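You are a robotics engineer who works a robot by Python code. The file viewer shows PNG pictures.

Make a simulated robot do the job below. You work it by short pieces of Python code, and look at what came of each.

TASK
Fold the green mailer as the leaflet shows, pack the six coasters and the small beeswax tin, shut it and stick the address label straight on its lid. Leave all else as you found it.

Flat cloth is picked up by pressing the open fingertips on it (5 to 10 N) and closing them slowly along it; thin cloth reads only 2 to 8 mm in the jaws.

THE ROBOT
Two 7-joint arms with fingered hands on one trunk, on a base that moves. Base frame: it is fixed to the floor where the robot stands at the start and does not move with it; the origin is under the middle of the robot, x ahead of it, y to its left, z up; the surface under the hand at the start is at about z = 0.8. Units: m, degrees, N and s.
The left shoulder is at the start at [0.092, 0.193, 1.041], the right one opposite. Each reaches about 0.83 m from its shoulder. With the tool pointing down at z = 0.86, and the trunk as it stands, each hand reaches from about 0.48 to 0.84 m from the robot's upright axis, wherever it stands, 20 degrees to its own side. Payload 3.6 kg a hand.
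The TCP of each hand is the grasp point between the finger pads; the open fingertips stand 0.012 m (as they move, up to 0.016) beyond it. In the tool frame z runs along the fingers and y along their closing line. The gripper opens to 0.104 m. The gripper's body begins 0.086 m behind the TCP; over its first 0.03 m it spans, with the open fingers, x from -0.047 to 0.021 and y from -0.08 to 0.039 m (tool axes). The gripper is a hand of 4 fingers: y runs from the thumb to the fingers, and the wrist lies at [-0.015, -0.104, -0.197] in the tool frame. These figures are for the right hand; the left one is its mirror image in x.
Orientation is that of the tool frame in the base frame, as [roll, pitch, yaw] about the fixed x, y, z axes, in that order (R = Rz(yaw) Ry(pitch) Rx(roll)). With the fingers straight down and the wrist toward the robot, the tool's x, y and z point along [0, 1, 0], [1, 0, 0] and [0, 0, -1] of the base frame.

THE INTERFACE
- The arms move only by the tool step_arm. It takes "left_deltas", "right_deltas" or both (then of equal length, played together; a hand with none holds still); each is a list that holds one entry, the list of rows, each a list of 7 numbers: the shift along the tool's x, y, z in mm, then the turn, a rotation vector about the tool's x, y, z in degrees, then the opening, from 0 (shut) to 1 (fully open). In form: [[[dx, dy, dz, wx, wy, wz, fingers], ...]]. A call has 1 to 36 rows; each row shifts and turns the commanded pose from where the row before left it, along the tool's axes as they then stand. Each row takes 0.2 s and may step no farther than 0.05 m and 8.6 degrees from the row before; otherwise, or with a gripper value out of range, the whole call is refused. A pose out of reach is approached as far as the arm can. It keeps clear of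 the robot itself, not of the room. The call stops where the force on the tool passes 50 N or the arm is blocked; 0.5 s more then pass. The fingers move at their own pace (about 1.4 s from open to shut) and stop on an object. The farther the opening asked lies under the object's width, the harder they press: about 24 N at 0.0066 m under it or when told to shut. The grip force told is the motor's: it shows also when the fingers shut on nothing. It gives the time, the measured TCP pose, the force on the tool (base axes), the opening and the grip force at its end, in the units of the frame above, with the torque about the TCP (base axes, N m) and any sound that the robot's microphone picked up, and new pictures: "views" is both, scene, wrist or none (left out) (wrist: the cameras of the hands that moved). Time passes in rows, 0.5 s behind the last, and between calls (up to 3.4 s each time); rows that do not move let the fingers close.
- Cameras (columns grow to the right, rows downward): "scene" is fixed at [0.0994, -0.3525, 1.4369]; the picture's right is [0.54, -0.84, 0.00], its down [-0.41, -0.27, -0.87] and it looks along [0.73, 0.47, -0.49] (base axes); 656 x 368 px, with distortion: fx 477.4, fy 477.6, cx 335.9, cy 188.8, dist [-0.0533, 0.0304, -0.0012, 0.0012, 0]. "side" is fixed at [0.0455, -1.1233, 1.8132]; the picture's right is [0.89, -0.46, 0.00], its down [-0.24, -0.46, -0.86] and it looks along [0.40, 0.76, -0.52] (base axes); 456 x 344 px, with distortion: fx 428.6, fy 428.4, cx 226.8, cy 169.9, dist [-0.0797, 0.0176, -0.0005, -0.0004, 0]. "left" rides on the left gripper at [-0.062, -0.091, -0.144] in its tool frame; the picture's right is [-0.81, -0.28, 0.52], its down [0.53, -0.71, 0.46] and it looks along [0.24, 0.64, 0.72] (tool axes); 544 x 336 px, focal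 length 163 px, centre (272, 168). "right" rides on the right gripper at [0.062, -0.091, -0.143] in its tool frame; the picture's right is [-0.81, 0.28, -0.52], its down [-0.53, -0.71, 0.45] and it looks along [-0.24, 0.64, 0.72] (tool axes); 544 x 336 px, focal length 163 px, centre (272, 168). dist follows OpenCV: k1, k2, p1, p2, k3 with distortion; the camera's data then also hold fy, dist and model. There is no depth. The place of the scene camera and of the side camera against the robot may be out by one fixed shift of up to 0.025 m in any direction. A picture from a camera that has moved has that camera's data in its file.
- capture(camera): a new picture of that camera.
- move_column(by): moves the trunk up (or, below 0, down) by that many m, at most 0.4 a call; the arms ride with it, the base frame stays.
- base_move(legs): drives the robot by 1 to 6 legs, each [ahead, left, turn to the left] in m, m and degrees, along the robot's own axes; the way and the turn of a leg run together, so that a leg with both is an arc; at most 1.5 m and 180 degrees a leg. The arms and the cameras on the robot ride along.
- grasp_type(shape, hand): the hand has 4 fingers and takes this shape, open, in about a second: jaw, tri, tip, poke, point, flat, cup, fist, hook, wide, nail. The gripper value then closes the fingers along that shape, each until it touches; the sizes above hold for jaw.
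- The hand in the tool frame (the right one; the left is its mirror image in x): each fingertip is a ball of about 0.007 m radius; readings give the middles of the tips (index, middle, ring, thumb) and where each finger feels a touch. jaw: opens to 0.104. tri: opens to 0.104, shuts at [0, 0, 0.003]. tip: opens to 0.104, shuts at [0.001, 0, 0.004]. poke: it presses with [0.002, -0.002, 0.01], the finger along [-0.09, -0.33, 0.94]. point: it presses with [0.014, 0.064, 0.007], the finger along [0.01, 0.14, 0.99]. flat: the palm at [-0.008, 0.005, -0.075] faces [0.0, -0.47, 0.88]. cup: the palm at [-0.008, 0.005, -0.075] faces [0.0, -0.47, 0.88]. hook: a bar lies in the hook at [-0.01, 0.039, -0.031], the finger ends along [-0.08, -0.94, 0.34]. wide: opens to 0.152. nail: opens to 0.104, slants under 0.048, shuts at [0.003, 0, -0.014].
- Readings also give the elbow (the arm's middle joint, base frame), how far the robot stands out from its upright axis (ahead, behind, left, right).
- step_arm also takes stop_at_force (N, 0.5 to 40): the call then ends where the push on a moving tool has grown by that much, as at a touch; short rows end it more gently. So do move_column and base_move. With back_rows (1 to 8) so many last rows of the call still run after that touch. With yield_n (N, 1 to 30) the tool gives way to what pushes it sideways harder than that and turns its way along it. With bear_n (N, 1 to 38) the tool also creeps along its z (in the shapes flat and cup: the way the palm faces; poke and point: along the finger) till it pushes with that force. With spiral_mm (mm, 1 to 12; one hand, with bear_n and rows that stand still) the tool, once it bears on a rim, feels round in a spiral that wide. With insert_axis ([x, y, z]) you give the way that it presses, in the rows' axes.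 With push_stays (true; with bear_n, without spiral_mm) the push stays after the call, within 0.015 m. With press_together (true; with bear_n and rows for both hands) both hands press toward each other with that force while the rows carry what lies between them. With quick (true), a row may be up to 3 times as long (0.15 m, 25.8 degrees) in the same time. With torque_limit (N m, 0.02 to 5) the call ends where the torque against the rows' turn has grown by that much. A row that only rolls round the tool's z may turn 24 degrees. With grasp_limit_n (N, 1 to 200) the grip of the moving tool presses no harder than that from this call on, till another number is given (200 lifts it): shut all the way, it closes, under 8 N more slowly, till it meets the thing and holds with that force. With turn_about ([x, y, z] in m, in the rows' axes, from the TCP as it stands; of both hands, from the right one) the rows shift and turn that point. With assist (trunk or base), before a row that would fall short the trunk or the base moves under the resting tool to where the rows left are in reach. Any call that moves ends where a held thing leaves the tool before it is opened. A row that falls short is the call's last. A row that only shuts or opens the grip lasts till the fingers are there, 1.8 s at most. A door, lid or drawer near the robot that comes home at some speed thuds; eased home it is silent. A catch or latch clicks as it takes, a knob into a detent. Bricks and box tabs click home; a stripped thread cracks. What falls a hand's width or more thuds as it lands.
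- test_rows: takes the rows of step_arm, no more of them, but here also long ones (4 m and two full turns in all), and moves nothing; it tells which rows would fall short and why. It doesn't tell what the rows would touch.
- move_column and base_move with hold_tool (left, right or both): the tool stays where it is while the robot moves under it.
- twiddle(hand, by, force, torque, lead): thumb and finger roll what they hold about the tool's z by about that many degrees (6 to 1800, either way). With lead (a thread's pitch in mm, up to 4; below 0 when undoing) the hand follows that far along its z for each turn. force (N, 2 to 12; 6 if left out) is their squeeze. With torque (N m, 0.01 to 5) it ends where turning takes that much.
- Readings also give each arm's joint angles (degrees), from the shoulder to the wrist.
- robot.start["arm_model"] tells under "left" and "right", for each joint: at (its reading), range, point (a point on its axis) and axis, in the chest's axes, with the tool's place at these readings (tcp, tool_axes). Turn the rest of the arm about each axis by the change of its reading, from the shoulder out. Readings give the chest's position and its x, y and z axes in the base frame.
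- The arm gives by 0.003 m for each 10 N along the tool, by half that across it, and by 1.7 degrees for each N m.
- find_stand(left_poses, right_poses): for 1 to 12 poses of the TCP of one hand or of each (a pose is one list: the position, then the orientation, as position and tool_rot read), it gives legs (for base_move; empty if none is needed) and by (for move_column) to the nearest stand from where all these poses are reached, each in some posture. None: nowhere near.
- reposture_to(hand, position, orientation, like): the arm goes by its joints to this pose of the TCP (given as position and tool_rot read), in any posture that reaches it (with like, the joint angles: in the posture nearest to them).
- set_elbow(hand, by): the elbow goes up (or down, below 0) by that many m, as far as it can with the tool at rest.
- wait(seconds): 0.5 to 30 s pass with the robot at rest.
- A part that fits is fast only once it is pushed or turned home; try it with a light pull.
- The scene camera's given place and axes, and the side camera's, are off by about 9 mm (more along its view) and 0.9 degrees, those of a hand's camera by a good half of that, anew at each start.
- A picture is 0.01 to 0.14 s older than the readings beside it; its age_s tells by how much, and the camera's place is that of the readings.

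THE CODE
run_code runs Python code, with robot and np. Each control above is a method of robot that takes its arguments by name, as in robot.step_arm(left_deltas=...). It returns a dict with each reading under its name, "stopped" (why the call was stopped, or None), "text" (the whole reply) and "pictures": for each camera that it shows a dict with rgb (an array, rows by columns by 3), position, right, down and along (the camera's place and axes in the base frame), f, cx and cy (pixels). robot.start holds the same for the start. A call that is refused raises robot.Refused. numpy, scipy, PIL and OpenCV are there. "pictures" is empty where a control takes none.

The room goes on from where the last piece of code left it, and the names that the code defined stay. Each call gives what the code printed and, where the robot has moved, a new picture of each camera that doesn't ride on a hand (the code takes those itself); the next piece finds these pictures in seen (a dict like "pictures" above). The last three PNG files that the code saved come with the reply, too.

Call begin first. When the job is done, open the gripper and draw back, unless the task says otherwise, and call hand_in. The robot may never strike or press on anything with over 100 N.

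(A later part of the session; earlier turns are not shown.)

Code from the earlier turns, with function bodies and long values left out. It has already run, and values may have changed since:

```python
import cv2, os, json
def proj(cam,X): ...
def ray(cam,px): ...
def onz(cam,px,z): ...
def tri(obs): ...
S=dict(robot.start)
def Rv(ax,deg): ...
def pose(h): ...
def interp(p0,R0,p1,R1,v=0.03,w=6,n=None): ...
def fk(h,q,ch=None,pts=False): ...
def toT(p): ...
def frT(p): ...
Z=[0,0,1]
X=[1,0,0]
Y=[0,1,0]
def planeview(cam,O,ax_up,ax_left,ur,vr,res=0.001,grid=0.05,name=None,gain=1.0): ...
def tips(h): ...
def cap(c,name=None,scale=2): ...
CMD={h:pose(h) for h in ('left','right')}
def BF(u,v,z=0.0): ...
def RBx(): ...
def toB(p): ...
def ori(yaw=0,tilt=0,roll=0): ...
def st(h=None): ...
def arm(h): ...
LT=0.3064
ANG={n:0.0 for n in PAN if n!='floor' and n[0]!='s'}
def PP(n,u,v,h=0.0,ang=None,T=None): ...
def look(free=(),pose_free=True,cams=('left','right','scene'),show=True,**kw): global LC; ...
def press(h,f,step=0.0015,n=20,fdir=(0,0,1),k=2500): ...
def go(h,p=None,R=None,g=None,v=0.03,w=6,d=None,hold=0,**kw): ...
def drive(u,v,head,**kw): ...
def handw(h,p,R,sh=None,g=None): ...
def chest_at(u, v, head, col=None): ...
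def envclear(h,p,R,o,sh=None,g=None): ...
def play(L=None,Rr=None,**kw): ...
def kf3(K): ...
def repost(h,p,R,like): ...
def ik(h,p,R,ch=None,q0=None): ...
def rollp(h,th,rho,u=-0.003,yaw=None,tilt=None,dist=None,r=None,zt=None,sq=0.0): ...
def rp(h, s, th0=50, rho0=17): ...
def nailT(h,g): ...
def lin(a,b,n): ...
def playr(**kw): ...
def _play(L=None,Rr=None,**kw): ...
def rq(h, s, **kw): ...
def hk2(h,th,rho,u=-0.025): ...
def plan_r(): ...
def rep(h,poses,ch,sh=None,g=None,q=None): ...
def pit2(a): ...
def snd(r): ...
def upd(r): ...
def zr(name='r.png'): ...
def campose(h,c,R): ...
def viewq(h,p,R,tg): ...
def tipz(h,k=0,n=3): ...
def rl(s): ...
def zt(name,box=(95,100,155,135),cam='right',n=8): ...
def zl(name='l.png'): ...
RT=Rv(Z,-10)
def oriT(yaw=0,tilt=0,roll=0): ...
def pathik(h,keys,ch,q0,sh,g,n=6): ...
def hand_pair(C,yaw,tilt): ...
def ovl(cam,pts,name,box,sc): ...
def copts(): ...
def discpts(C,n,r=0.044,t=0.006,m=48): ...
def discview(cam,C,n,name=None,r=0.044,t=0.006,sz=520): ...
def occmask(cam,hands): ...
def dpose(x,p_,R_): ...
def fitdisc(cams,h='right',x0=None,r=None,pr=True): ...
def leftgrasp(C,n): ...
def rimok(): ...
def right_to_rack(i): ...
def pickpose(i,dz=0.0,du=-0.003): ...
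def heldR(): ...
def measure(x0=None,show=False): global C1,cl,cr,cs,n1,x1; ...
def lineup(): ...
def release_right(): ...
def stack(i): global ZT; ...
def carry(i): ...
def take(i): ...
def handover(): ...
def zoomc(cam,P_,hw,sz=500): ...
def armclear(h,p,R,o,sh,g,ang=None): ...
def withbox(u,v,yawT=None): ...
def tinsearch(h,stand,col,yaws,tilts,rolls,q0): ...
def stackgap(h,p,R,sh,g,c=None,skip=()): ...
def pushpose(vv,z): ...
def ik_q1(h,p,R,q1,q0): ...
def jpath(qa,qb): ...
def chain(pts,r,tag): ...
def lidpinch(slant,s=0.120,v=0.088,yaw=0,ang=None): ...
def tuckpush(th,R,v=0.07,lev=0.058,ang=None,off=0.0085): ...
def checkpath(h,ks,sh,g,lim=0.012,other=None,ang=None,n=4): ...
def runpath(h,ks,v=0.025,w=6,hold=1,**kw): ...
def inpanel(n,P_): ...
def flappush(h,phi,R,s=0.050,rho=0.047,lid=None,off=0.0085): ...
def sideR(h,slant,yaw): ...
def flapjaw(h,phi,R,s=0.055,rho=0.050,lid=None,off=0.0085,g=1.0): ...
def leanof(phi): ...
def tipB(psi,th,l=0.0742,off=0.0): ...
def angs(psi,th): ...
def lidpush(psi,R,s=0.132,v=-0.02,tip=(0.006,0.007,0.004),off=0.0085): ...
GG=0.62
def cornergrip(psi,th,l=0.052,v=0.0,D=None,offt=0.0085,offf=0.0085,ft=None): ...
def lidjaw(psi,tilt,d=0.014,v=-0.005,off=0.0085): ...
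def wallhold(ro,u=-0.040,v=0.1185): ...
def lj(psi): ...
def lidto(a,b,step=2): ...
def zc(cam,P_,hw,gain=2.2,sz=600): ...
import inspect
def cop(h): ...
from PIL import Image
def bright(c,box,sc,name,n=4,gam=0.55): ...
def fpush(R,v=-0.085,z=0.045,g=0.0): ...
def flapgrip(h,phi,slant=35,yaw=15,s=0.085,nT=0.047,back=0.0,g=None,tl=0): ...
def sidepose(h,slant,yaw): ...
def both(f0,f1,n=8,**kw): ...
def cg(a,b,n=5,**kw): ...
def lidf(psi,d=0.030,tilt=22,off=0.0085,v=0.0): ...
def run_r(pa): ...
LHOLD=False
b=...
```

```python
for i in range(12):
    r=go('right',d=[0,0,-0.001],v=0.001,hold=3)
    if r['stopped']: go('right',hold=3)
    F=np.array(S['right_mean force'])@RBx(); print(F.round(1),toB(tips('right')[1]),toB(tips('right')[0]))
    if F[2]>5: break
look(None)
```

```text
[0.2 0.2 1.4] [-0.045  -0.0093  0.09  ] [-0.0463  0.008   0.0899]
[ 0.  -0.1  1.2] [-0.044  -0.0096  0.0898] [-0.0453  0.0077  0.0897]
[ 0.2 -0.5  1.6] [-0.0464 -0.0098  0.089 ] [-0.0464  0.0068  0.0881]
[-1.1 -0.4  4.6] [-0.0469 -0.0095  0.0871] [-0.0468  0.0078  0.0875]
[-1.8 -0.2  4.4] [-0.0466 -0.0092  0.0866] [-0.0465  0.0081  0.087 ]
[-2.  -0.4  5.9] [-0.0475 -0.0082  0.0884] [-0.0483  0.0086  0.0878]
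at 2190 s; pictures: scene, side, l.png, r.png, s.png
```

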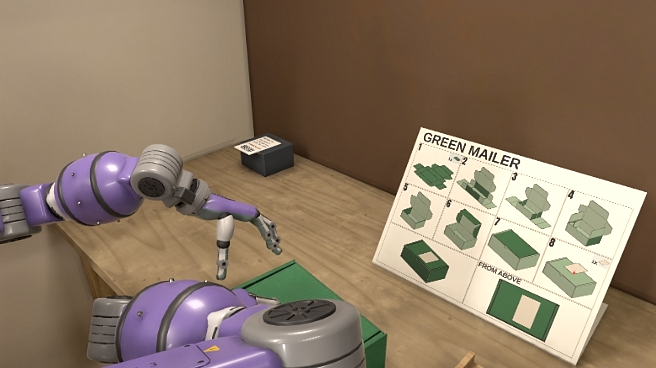

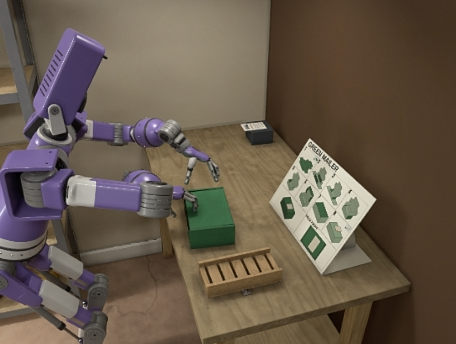

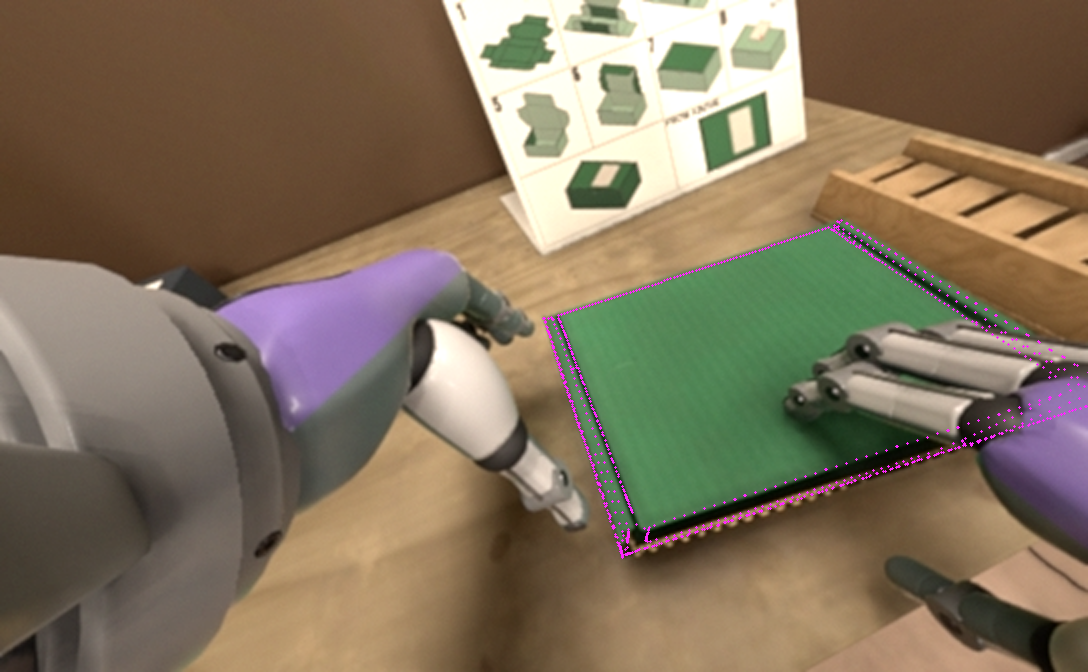

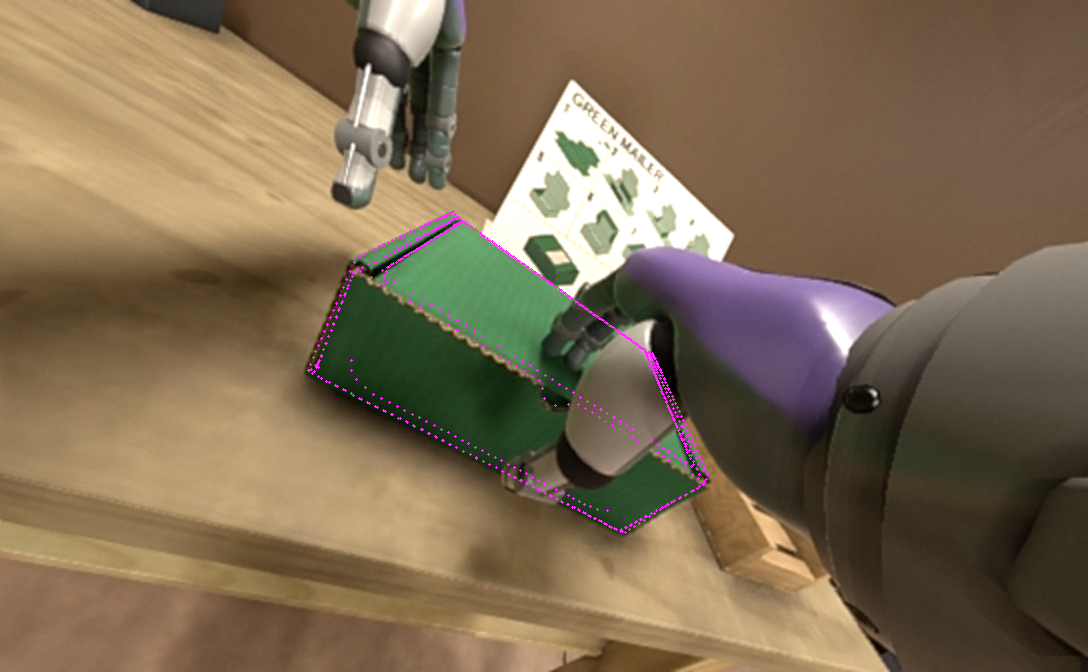

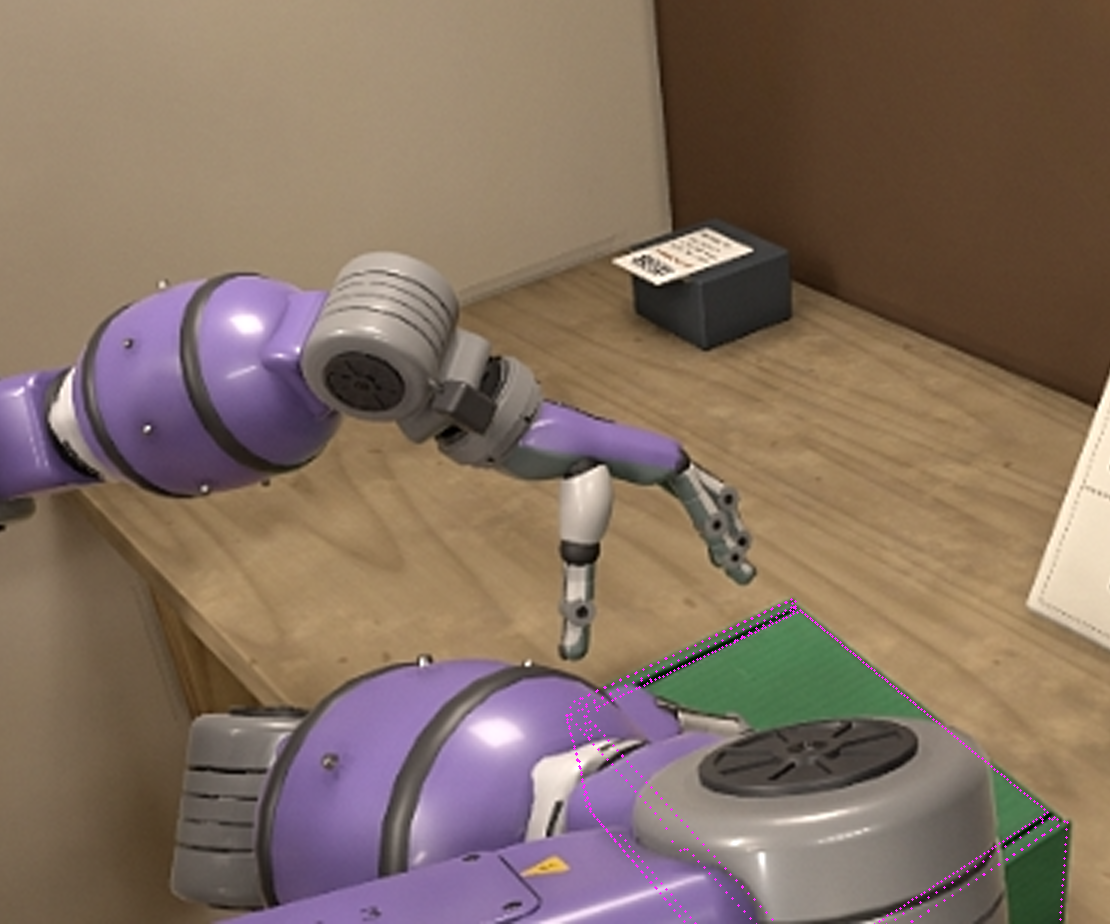

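```python
r=robot.wait(seconds=4); upd(r); print(r['text'][-400:])
for i in range(6):
    r=go('right',d=[0,0,0.002],v=0.001,hold=3)
    if r['stopped']: go('right',hold=3)
    F=np.array(S['right_mean force'])@RBx(); print(F.round(1),toB(tips('right')[1]),S.get('right_touch'))
go('right',d=[0,0,0.012],v=0.002,hold=3); st('right')
look(['lid'],False,rngs=(6,3))
```

```text
.0118], -, -]
right_joint angles: [114.7, 17.9, -116.1, 125.9, 17.0, -99.2, 119.0]
right_elbow: [0.3167, -0.1926, 1.123]
trunk travel left (down, up): [-0.393, 0.143]
robot x, y, heading: [0.027, 0.1624, -16.4]
stands out: [0.631, 0.26, 0.484, 0.335]
chest position: [0.0809, 0.1522, 1.1685]
chest axes: [[0.8417, -0.243, -0.4821], [0.2774, 0.9608, 0.0001], [0.4632, -0.1338, 0.8761]]
stops so far: 1
[-0.2  0.4  3.2] [-0.0458 -0.0089  0.0875] [None, [-0.0099, 0.039, 0.011], None, None]
[-0.3  0.   0.1] [-0.0466 -0.0099  0.0884] None
[-0.1 -0.  -0.2] [-0.0465 -0.009   0.0902] None
[0.  0.2 0.1] [-0.0457 -0.0094  0.092 ] None
[ 0.1 -0.3  0.3] [-0.0443 -0.01    0.0942] None
[ 0.3 -0.1 -0.1] [-0.0466 -0.0101  0.0948] None
  R B [-0.0831  0.0012  0.097 ] err mm [-0.6 -0.8 -1. ] deg 0.1 F_B [-0.2 -0.   0.3] w 0.0653 gf 0.1 touch None
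BP [0.562  0.0136] yaw -17.50 sd [31.6 31.6 31.6] {'lid': '92.5~31.6'} n [193, 195, 79] med 0.71
at 2203 s; pictures: scene, side, l.png, r.png, s.png
```

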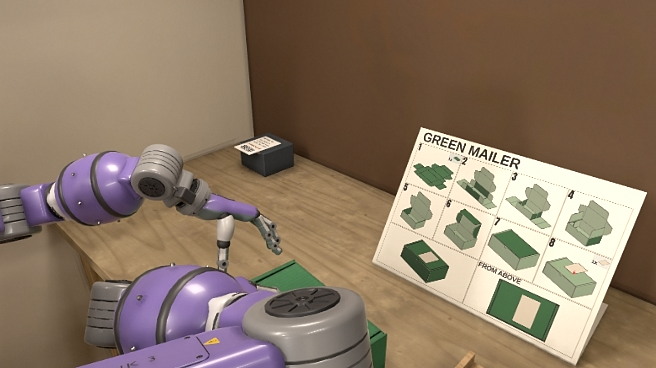

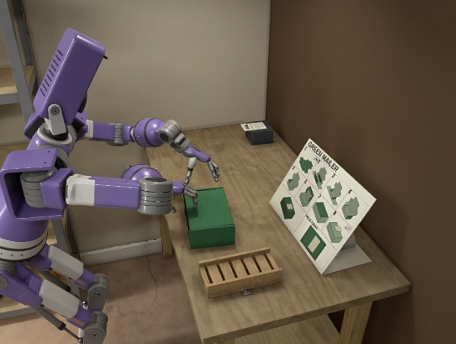

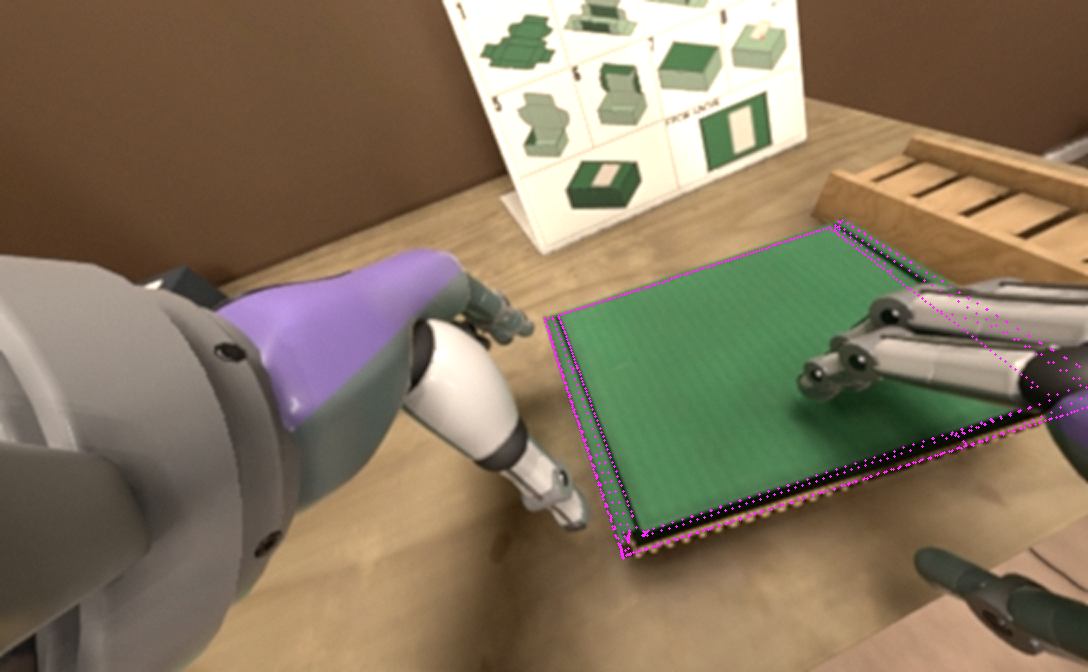

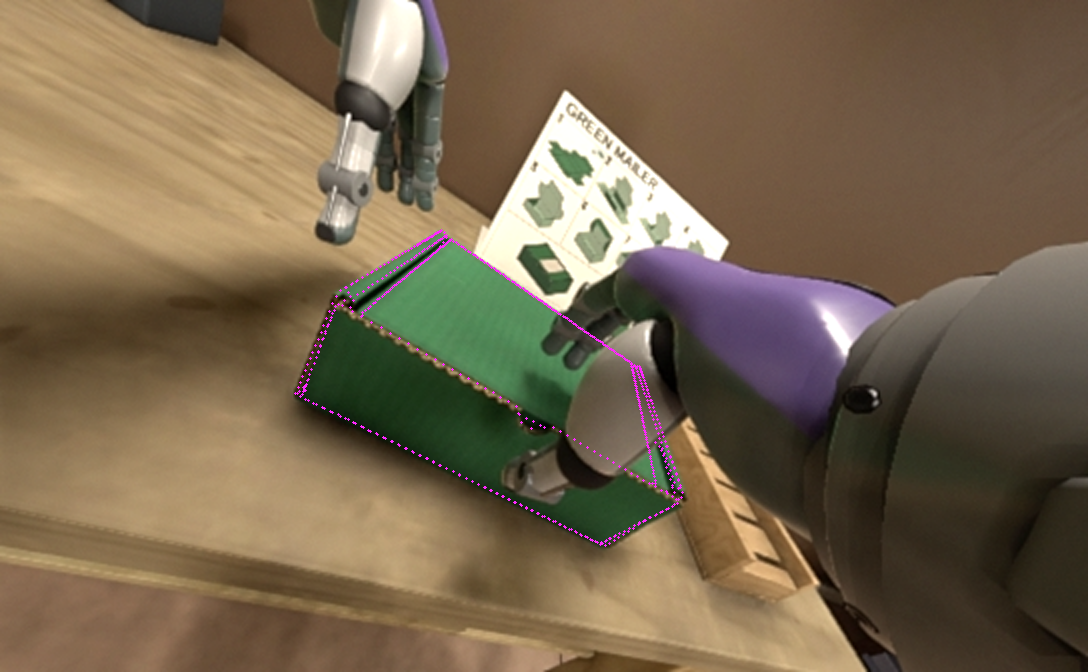

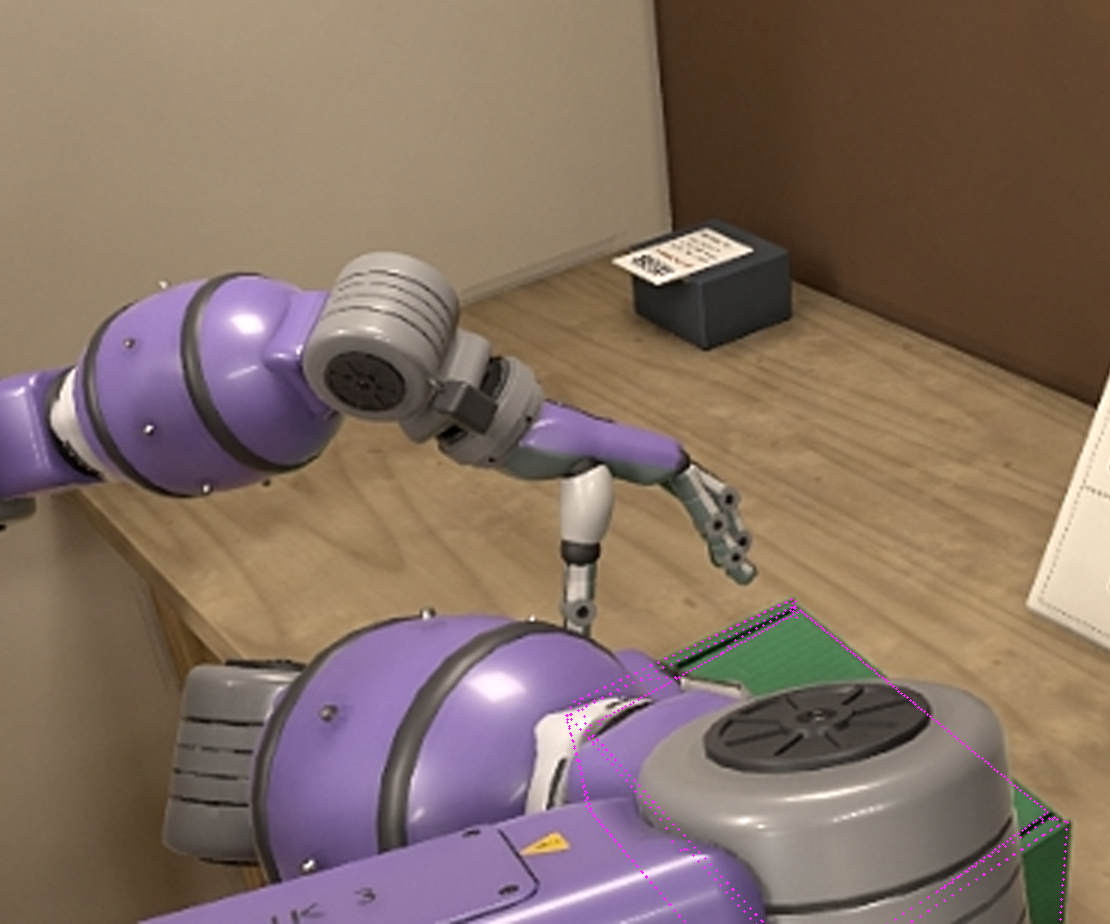

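```python
ANG.update(lid=89.5,tuck=90,dl=94,dr=95)
ks=[CMD['right'],(BF(-0.06,-0.02,0.17),ori(5,20,5)),(BF(-0.02,-0.30,0.20),ori(30,20,15))]
if checkpath('right',ks,'jaw',GG,lim=0.01,other=handw('left',*pose('left'))): runpath('right',ks,v=0.025,w=5)
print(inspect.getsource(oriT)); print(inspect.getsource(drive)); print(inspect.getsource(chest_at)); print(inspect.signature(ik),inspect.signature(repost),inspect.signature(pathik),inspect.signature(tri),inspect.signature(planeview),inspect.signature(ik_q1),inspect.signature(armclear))
for j in robot.start['arm_model']['left']['joints'] if 'joints' in robot.start['arm_model']['left'] else [robot.start['arm_model']['left']]: print(j)
```

```text
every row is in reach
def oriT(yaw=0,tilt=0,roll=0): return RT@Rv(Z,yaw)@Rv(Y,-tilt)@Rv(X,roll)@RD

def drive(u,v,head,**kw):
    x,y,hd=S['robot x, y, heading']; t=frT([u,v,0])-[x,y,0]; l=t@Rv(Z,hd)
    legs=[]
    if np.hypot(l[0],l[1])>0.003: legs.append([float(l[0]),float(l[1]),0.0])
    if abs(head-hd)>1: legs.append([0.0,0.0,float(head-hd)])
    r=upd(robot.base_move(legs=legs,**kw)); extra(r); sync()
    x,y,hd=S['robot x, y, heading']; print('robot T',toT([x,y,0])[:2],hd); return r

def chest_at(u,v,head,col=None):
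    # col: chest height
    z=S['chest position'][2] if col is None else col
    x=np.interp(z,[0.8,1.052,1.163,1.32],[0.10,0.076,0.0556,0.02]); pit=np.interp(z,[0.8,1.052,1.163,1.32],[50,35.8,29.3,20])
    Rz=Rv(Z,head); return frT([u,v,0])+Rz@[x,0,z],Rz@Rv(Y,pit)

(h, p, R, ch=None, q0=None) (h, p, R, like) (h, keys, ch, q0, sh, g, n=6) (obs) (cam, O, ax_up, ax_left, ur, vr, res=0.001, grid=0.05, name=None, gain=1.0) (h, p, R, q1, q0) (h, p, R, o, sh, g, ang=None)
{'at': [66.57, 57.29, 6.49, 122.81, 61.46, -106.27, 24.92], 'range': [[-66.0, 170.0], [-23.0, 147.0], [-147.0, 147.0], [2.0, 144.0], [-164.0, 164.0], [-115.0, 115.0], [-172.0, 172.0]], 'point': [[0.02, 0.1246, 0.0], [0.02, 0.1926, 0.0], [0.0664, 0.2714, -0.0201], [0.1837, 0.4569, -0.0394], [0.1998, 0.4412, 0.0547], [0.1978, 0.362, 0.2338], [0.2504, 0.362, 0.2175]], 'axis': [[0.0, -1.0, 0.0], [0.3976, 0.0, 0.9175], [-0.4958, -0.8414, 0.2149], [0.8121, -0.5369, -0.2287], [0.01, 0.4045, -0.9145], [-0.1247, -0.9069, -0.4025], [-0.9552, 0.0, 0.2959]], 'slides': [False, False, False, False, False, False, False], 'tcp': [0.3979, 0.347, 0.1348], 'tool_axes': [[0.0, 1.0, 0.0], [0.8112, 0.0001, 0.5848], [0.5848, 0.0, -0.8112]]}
at 2207 s; pictures: scene, side
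```

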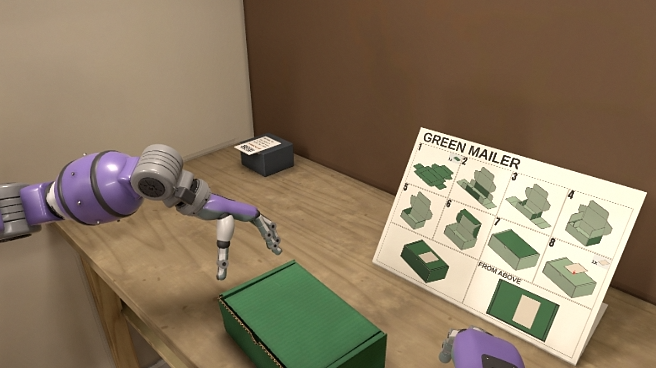

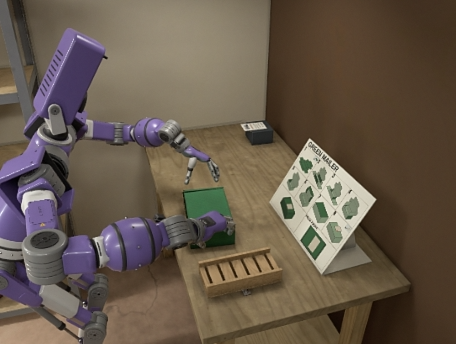

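```python
def avgc(c,n=8):
    cs=[cap(c) for i in range(n)]; o=dict(cs[0]); o['rgb']=np.mean([k['rgb'].astype(float) for k in cs],0).round().astype(np.uint8); return o
SC=avgc('scene',12)
def crop(cam,box,sc,name,gam=1):
    A=(255*(cam['rgb']/255.)**gam).astype(np.uint8); Image.fromarray(A).crop(box).resize(((box[2]-box[0])*sc,(box[3]-box[1])*sc),Image.BICUBIC).save(name)
crop(SC,(225,125,305,185),14,'a.png'); crop(SC,(380,215,630,355),5,'b.png'); crop(SC,(205,250,400,368),6,'c.png',0.7)
```

```text
at 2207 s; pictures: a.png, b.png, c.png
```

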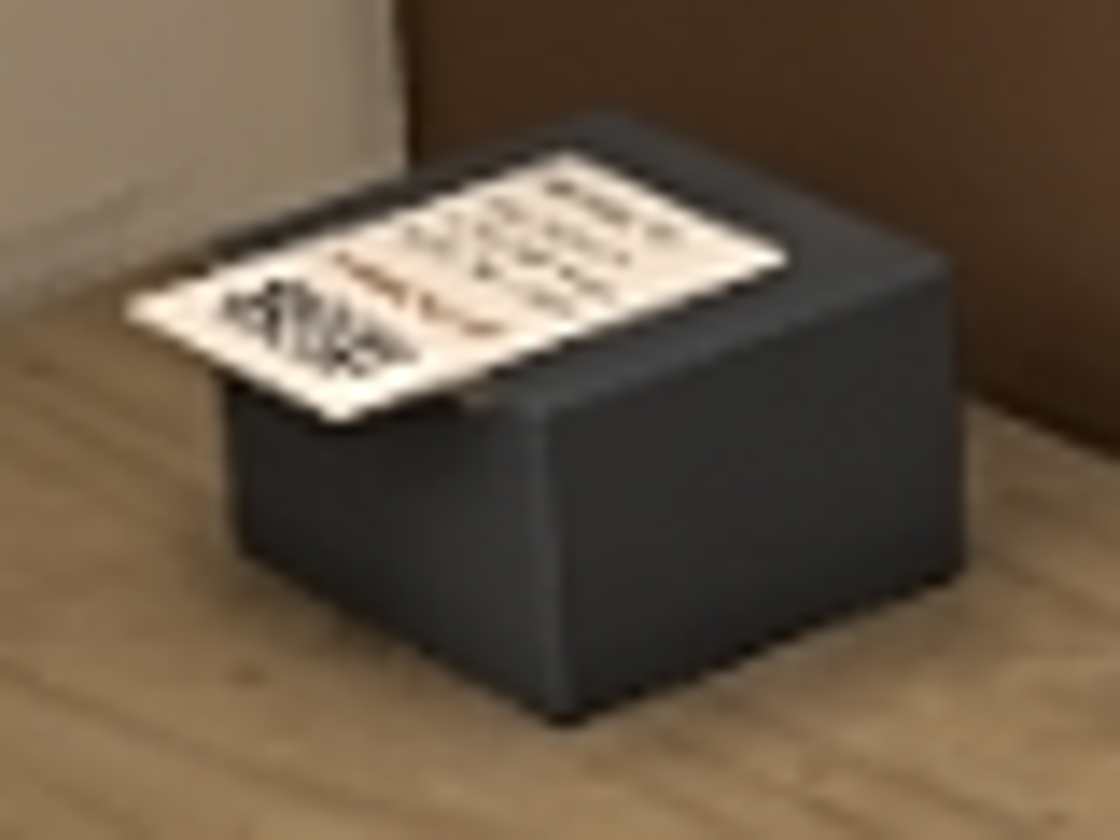

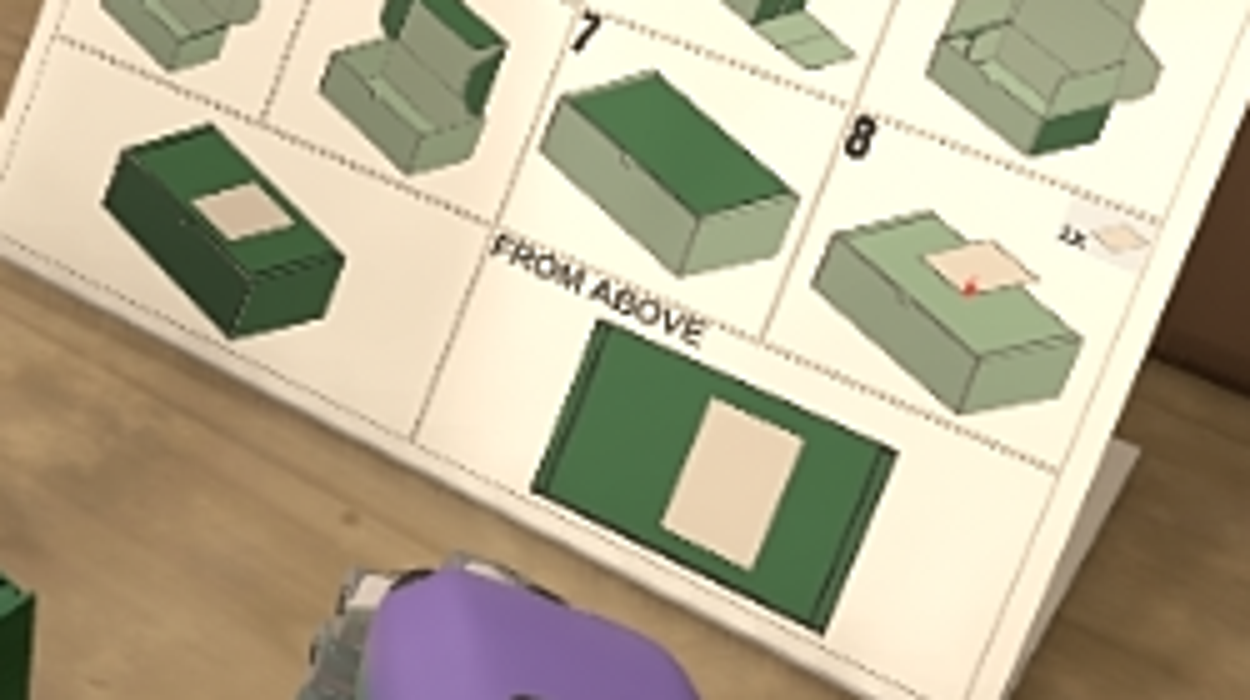

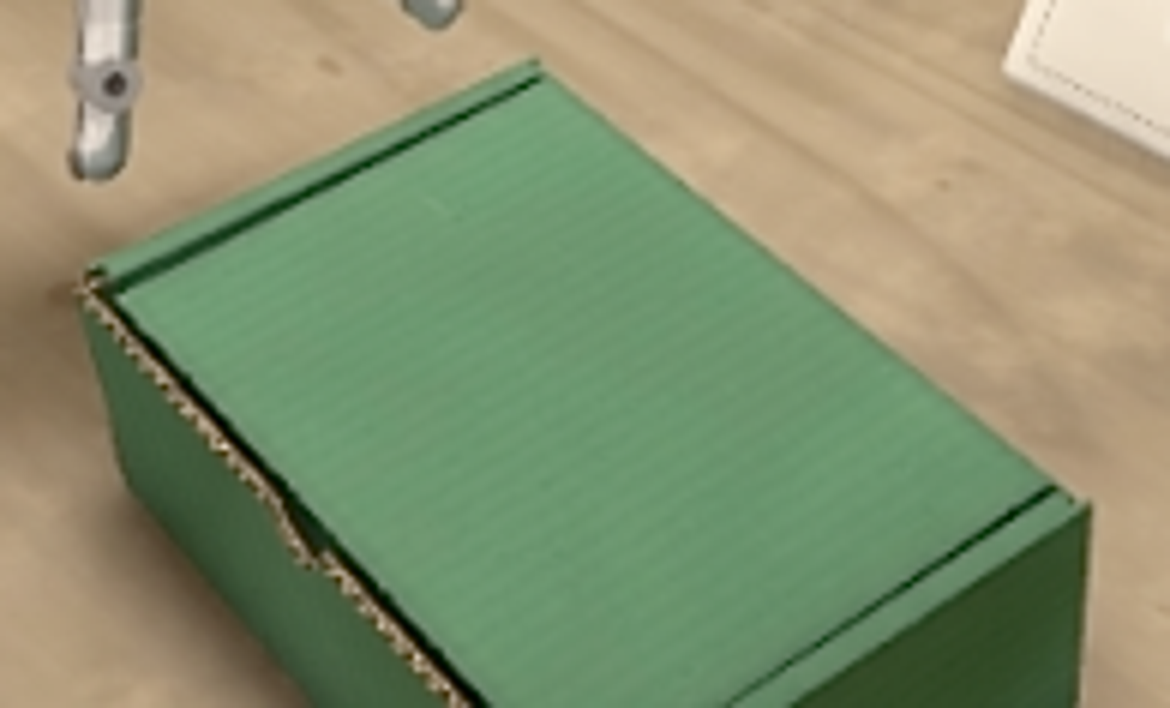

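```python
def px(xy,org,sc): return (np.array(xy,float)+0.5)/sc-0.5+org
def und(cam,P_):
    r=np.array([ray(cam,q) for q in P_]); r=r if r.ndim==2 else r[:,1]; return np.stack([r@cam['right'],r@cam['down']],1)/(r@cam['along'])[:,None]
bx=px([(598,319),(899,451),(823,634),(530,490)],(380,215),5); lb=px([(713,397),(804,437),(753,571),(660,526)],(380,215),5)
Hh=cv2.getPerspectiveTransform(np.float32(und(SC,bx)*500),np.float32([[79,121.7],[79,-121.7],[-79,-121.7],[-79,121.7]]))
L_=cv2.perspectiveTransform(np.float32(und(SC,lb)*500)[None],Hh)[0]; print('leaflet label (u,v mm)\n',L_.round(1),L_.mean(0))
bb=px([(568,728),(968,572),(232,552)],(225,125),14); bt=px([(545,403),(950,262),(610,110)],(225,125),14); lc=px([(122,307),(338,422),(792,256),(567,152)],(225,125),14)
Bb=np.array([toT(onz(SC,q,0.8)) for q in bb]); print(Bb)
for z in (0.86,0.865,0.87): print(z,np.array([toT(onz(SC,q,z)) for q in bt]).round(4).tolist())
Lc=np.array([toT(onz(SC,q,0.865)) for q in lc]); print(Lc,[np.linalg.norm(Lc[i]-Lc[(i+1)%4]).round(4) for i in range(4)])
M=cv2.getPerspectiveTransform(np.float32(bx),np.float32([[100,100],[830,100],[830,574],[100,574]])); Image.fromarray(cv2.warpPerspective(SC['rgb'],M,(930,674),flags=cv2.INTER_CUBIC)).save('a.png')
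```

```text
leaflet label (u,v mm)
 [[ 58.2  16.7]
 [ 58.6 -56.2]
 [-57.9 -58.9]
 [-57.9  17.2]] [  0.2338 -20.3217]
[[0.9226 0.6498 0.8   ]
 [1.0281 0.6436 0.8   ]
 [0.9261 0.7669 0.8   ]]
0.86 [[0.9404, 0.6721, 0.86], [1.0459, 0.6651, 0.86], [1.0518, 0.7845, 0.86]]
0.865 [[0.9336, 0.6633, 0.865], [1.0382, 0.6563, 0.865], [1.0441, 0.7747, 0.865]]
0.87 [[0.9268, 0.6546, 0.87], [1.0304, 0.6476, 0.87], [1.0363, 0.765, 0.87]]
[[0.904  0.7655 0.865 ]
 [0.8992 0.6867 0.865 ]
 [1.0174 0.6832 0.865 ]
 [1.0218 0.7628 0.865 ]] [np.float64(0.079), np.float64(0.1183), np.float64(0.0797), np.float64(0.1179)]
at 2207 s; pictures: a.png
```

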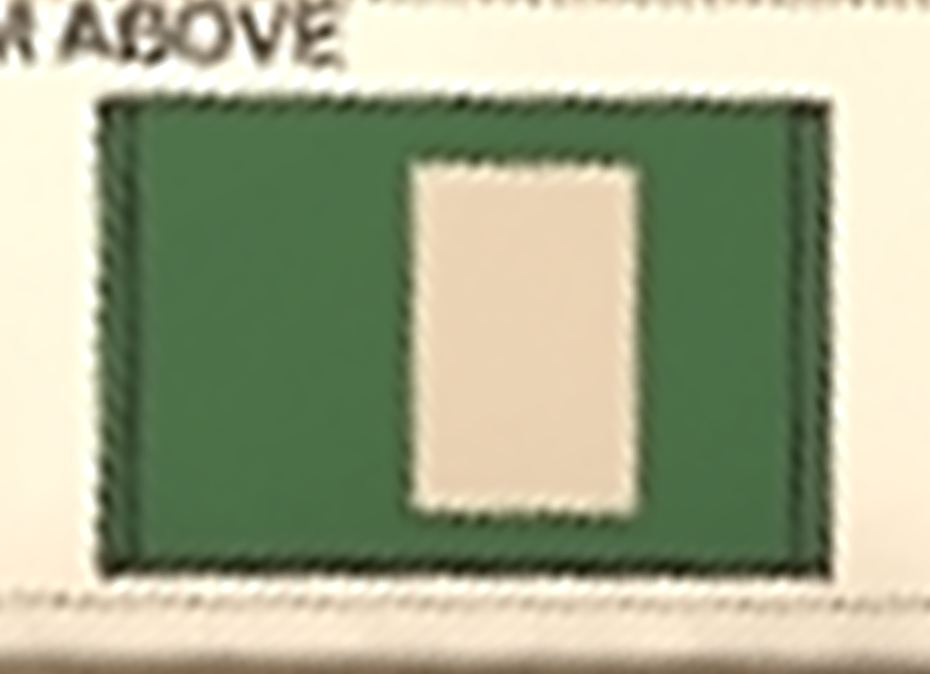

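```python
RU=np.array([[0,0,1.],[-1,0,0],[0,-1,0]])   # columns: x=-v, y=-Z, z=+u
def upT(yaw=0,pitch=0,roll=0): return RT@Rv(Z,yaw)@Rv(Y,pitch)@Rv(X,roll)@RU
def upB(yaw=0,pitch=0,roll=0): return RBx()@Rv(Z,yaw)@Rv(Y,pitch)@Rv(X,roll)@RU
print(np.linalg.det(RU))
rng=np.random.default_rng(0); RG=np.array(robot.start['arm_model']['left']['range'])
def sols(h,p,R,ch=None,n=14):
    out=[]
    for i in range(n):
        q0=rng.uniform(RG[:,0]*0.8+RG[:,1]*0.2,RG[:,0]*0.2+RG[:,1]*0.8); q,e,o=ik(h,p,R,ch,q0)
        if e<1 and not any(abs(q-k[0]).max()<25 for k in out): out.append((q,o))
    return out
print('place')
for q,o in sols('left',BF(-0.045,-0.02,0.125),upB(0,25)): print(q.round(0),toT(o[3]).round(2))
for st_ in ((0.15,0.40,-10),(0.15,0.45,0),(0.10,0.35,0)):
    print('pick',st_)
    for q,o in sols('left',frT([0.90,0.715,0.872]),upT(-2,0),chest_at(*st_)): print(q.round(0),toT(o[3]).round(2))
```

```text
1.0
place
[ 109.   17.  -91.  113. -128.   92.   94.] [0.4  0.39 1.11]
[  97.   16.  -79.  113.   44. -101.  -95.] [0.38 0.38 1.05]
pick (0.15, 0.4, -10)
[  84.   43.  -64.   69. -143.   34.   37.] [0.43 0.79 1.03]
[ 64.  13.   3.  69.  19. -53. 168.] [0.42 0.66 0.93]
[  89.   45.  -73.   69.   38.  -31. -137.] [0.43 0.79 1.05]
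[  66.   27.  -20.   69. -152.   47.    7.] [0.41 0.73 0.95]
[-56. 144.  38.  69.  13. -15. -64.] [0.49 0.76 1.16]
pick (0.15, 0.45, 0)
[  92.   24.  -74.   60. -145.   35.   41.] [0.43 0.8  1.03]
[  87.   22.  -63.   60.   32.  -37. -147.] [0.43 0.79 1.01]
[ 71.  -3.  -2.  60.   8. -49. 169.] [0.42 0.67 0.95]
pick (0.1, 0.35, 0)
at 2207 s; pictures: none, as the robot has not moved
```

```python
for st_ in ((0.19,0.33,-28),(0.19,0.31,-22),(0.19,0.28,-15)):
    ch=chest_at(*st_); print(st_); q=np.array([89,45,-73,69,38,-31,-137.])
    for P_,R in (([0.905,0.715,0.872],upT(-2,0)),([0.905,0.715,0.872],upT(8,0)),([0.82,0.715,0.885],upT(-2,0)),([0.78,0.70,0.95],upT(-2,10)),([0.70,0.55,1.02],upT(-5,20))):
        q,e,o=ik('left',frT(P_),R,ch,q); print('  ',P_,q.round(0),round(e,1),'elb',toT(o[3]).round(2),{k:round(float(v),3) for k,v in envclear('left',frT(P_),R,o,'jaw',0.4).items() if v<0.1})
arm('right'); arm('left'); print(S['stands out'])
```

```text
(0.19, 0.33, -28)
   [0.905, 0.715, 0.872] [  93.   83.  -96.   85.   24.  -16. -104.] 0.0 elb [0.47 0.76 1.13] {'block': -0.008}
   [0.905, 0.715, 0.872] [ 94.  81. -95.  88.  19. -29. -93.] 0.0 elb [0.48 0.76 1.12] {'block': -0.008}
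   [0.82, 0.715, 0.885] [ 92.  97. -99. 105.   4. -21. -86.] 0.0 elb [0.4  0.79 1.16] {'block': 0.053, 'wall': 0.073}
   [0.78, 0.7, 0.95] [ 101.  107.  -91.  119.   54.  -37. -132.] 0.0 elb [0.35 0.8  1.18] {'wall': 0.063}
   [0.7, 0.55, 1.02] [ 119.   97.  -82.  141.   72.  -78. -122.] 8.3 elb [0.4  0.79 1.16] {'wall': 0.073}
(0.19, 0.31, -22)
   [0.905, 0.715, 0.872] [  94.   75.  -94.   79.   38.  -15. -121.] 0.0 elb [0.46 0.75 1.11] {'block': -0.008}
   [0.905, 0.715, 0.872] [  95.   73.  -93.   83.   24.  -28. -102.] 0.0 elb [0.47 0.75 1.11] {'block': -0.008}
   [0.82, 0.715, 0.885] [ 93.  90. -97. 101.  15. -20. -99.] 0.0 elb [0.39 0.78 1.14] {'block': 0.053, 'wall': 0.082}
   [0.78, 0.7, 0.95] [ 102.   99.  -89.  114.   57.  -38. -137.] 0.0 elb [0.34 0.79 1.17] {'wall': 0.071}
   [0.7, 0.55, 1.02] [ 113.   92.  -78.  140.   67.  -76. -121.] 0.0 elb [0.38 0.79 1.16] {'wall': 0.08}
(0.19, 0.28, -15)
   [0.905, 0.715, 0.872] [  91.   65.  -85.   70.   62.  -16. -152.] 0.0 elb [0.44 0.72 1.09] {'block': -0.008}
   [0.905, 0.715, 0.872] [  96.   64.  -91.   74.   34.  -25. -115.] 0.0 elb [0.45 0.72 1.09] {'block': -0.008}
   [0.82, 0.715, 0.885] [  95.   81.  -94.   94.   31.  -17. -118.] 0.0 elb [0.37 0.76 1.13] {'block': 0.053}
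   [0.78, 0.7, 0.95] [ 103.   90.  -87.  107.   63.  -38. -146.] 0.0 elb [0.33 0.77 1.15] {'wall': 0.091}
   [0.7, 0.55, 1.02] [ 112.   85.  -77.  135.   68.  -74. -127.] 0.0 elb [0.36 0.77 1.16] {'wall': 0.098}
  right q [138.6, 83.3, -115.1, 102.8, 129.3, -33.7, -29.8] elbowT [ 0.085 -0.345  1.168]
  left q [71.9, 46.7, -42.4, 111.5, 47.8, -70.6, 55.4] elbowT [0.283 0.546 1.007]
[0.632, 0.26, 0.485, 0.571]
at 2207 s; pictures: none, as the robot has not moved
```

```python
go('left',frT([0.58,0.40,1.05]),oriT(0,10,-10),g=0.35,v=0.025,w=5); arm('left')
p=frT([0.60,0.46,1.06]); R=upT(8,20)
q,e,o=ik('left',p,R,None,np.array([95,55,-70,100,40,-60,-120.])); print(q.round(0),e,toT(o[3]).round(2))
q0=np.array(S['left_joint angles'])
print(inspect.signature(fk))
```

```text
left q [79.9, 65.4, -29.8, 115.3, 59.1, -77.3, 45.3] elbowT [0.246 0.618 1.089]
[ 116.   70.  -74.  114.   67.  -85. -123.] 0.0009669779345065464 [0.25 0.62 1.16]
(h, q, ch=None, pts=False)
at 2209 s; pictures: scene, side
```

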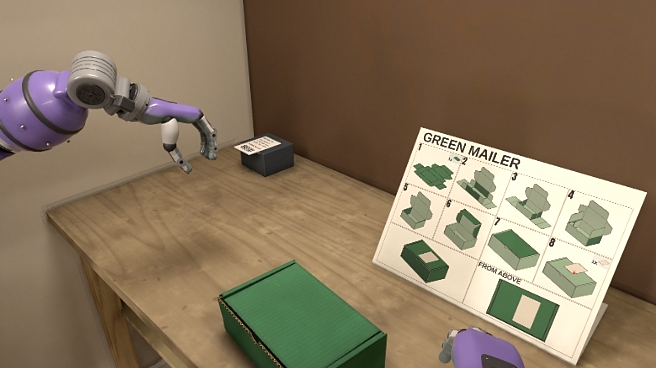

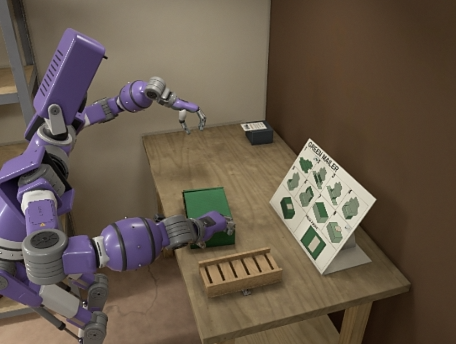

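```python
repost('left',p,R,q); st('left'); print(toT(pose('left')[0]))
LC['left']=cap('left'); crop(LC['left'],(0,0,544,336),2,'l.png')
```

```text
left q [113.3, 70.0, -70.4, 114.1, 66.6, -85.8, -123.8] elbowT [0.253 0.622 1.155]
  L B [0.0024 0.3534 0.2597] err mm [-0.5  0.6 -0.4] deg 0.1 F_B [-0.6  0.5  0.4] w 0.0363 gf 0.1 touch None
[0.5996 0.461  1.0597]
at 2213 s; pictures: scene, side, l.png
```

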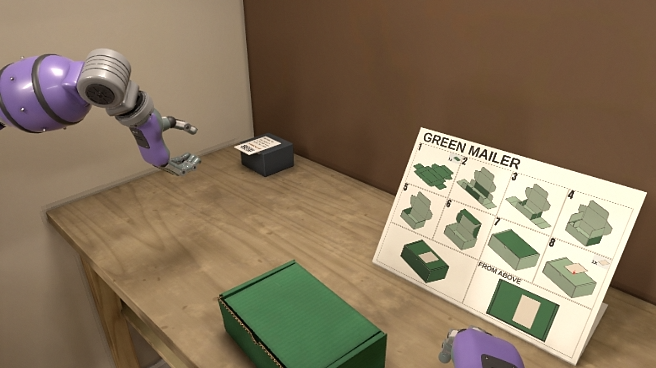

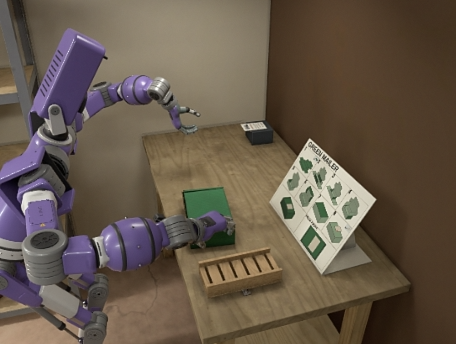

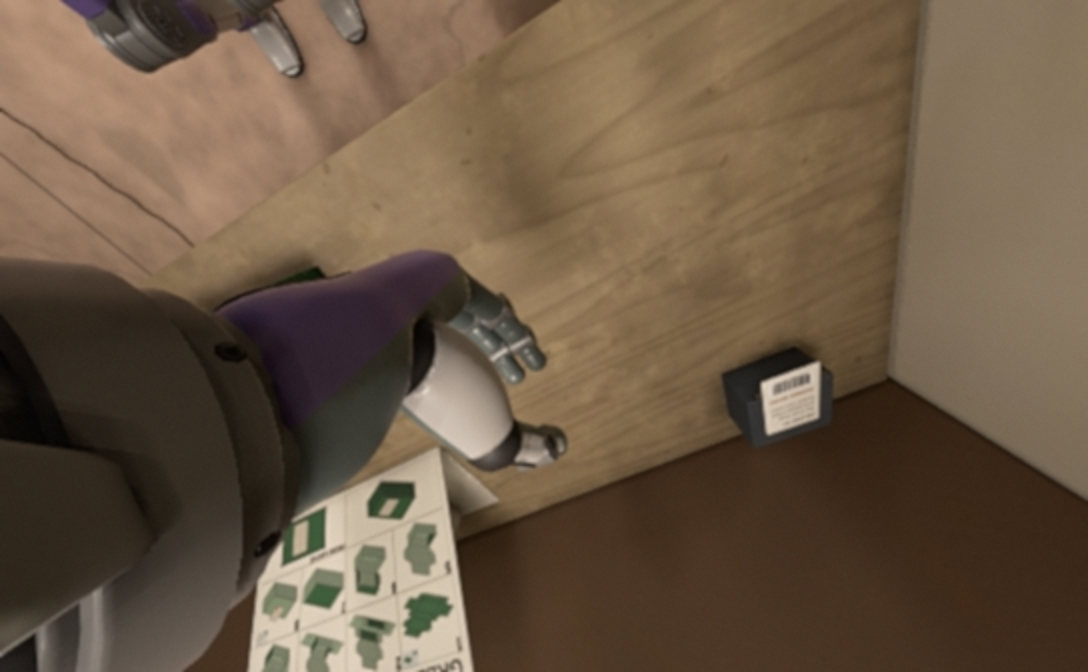

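```python
go('right',d=[0,0,0.04],v=0.02)
x,y,hd=S['robot x, y, heading']; c=toT([x,y,0]); drive(c[0],c[1],-25); drive(0.18,0.22,-25); drive(0.18,0.30,-25)
print(toT(pose('left')[0]),toT(pose('right')[0])); arm('left')
ch=None
ks=[CMD['left'],(frT([0.80,0.58,1.0]),upT(5,15)),(frT([0.82,0.70,0.93]),upT(5,5))]
print(checkpath('left',ks,'jaw',0.35))
for k in ks[1:]:
    q,e,o=ik('left',*k); print(q.round(0),e,toT(o[3]).round(2),{k_:round(float(v),3) for k_,v in envclear('left',*k,o,'jaw',0.4).items()})
```

```text
robot T [-0.0012  0.1682] -24.9
robot T [0.1814 0.2231] -24.6
robot T [0.1821 0.2983] -24.6
[0.8179 0.4939 1.0598] [ 0.6118 -0.1265  1.0392]
  left q [113.3, 70.0, -70.4, 114.2, 66.5, -85.8, -123.7] elbowT [0.503 0.706 1.156]
    every row is in reach
True
[ 109.   85.  -81.  120.   56.  -69. -119.] 0.0015480087192955398 [0.43 0.75 1.15] {'rack': 0.66, 'leaflet': 0.355, 'block': 0.132, 'wall': 0.114}
[  99.   94.  -91.  106.   40.  -35. -117.] 0.0013459779121061557 [0.38 0.77 1.16] {'rack': 0.758, 'leaflet': 0.462, 'block': 0.06, 'wall': 0.097}
at 2218 s; pictures: scene, side
```

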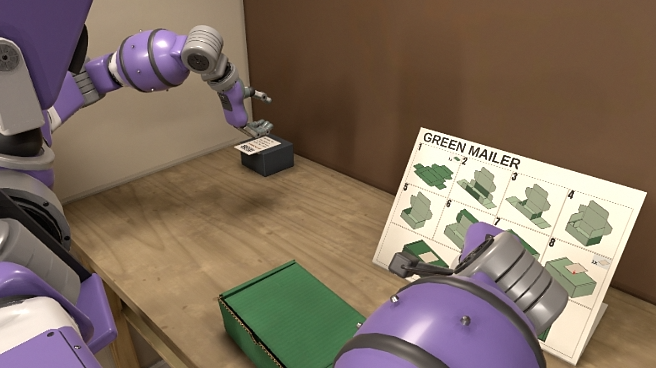

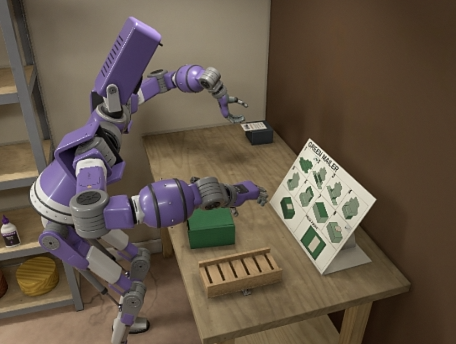

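```python
LV=[]
go('left',frT([0.83,0.60,0.99]),upT(5,15),v=0.025,w=5,hold=3); LV.append(avgc('left',4))
go('left',frT([0.87,0.68,0.97]),upT(5,15),v=0.02,w=5,hold=3); LV.append(avgc('left',4)); arm('left')
go('left',frT([0.83,0.70,0.90]),upT(5,3),v=0.02,w=5,hold=3); LV.append(avgc('left',4)); arm('left'); st('left')
ORG=[]
for i,c in enumerate(LV):
    m=proj(c,frT([0.96,0.715,0.86])); o=(int(m[0])-60,int(m[1])-60); ORG.append(o); crop(c,(o[0],o[1],o[0]+120,o[1]+120),8,'abc'[i]+'.png',0.7)
print(ORG)
```

```text
left q [98.0, 83.7, -73.5, 94.4, 65.1, -54.2, -141.9] elbowT [0.431 0.747 1.145]
  left q [84.2, 90.7, -82.6, 102.4, 28.6, -30.3, -106.0] elbowT [0.4   0.763 1.148]
  L B [0.2001 0.619  0.1005] err mm [ 0.5 -1.4  0.5] deg 0.1 F_B [ 0.2 -0.2  0.1] w 0.0363 gf 0.0 touch None
[(280, 103), (240, 115), (243, 144)]
at 2223 s; pictures: scene, side, a.png, b.png, c.png
```

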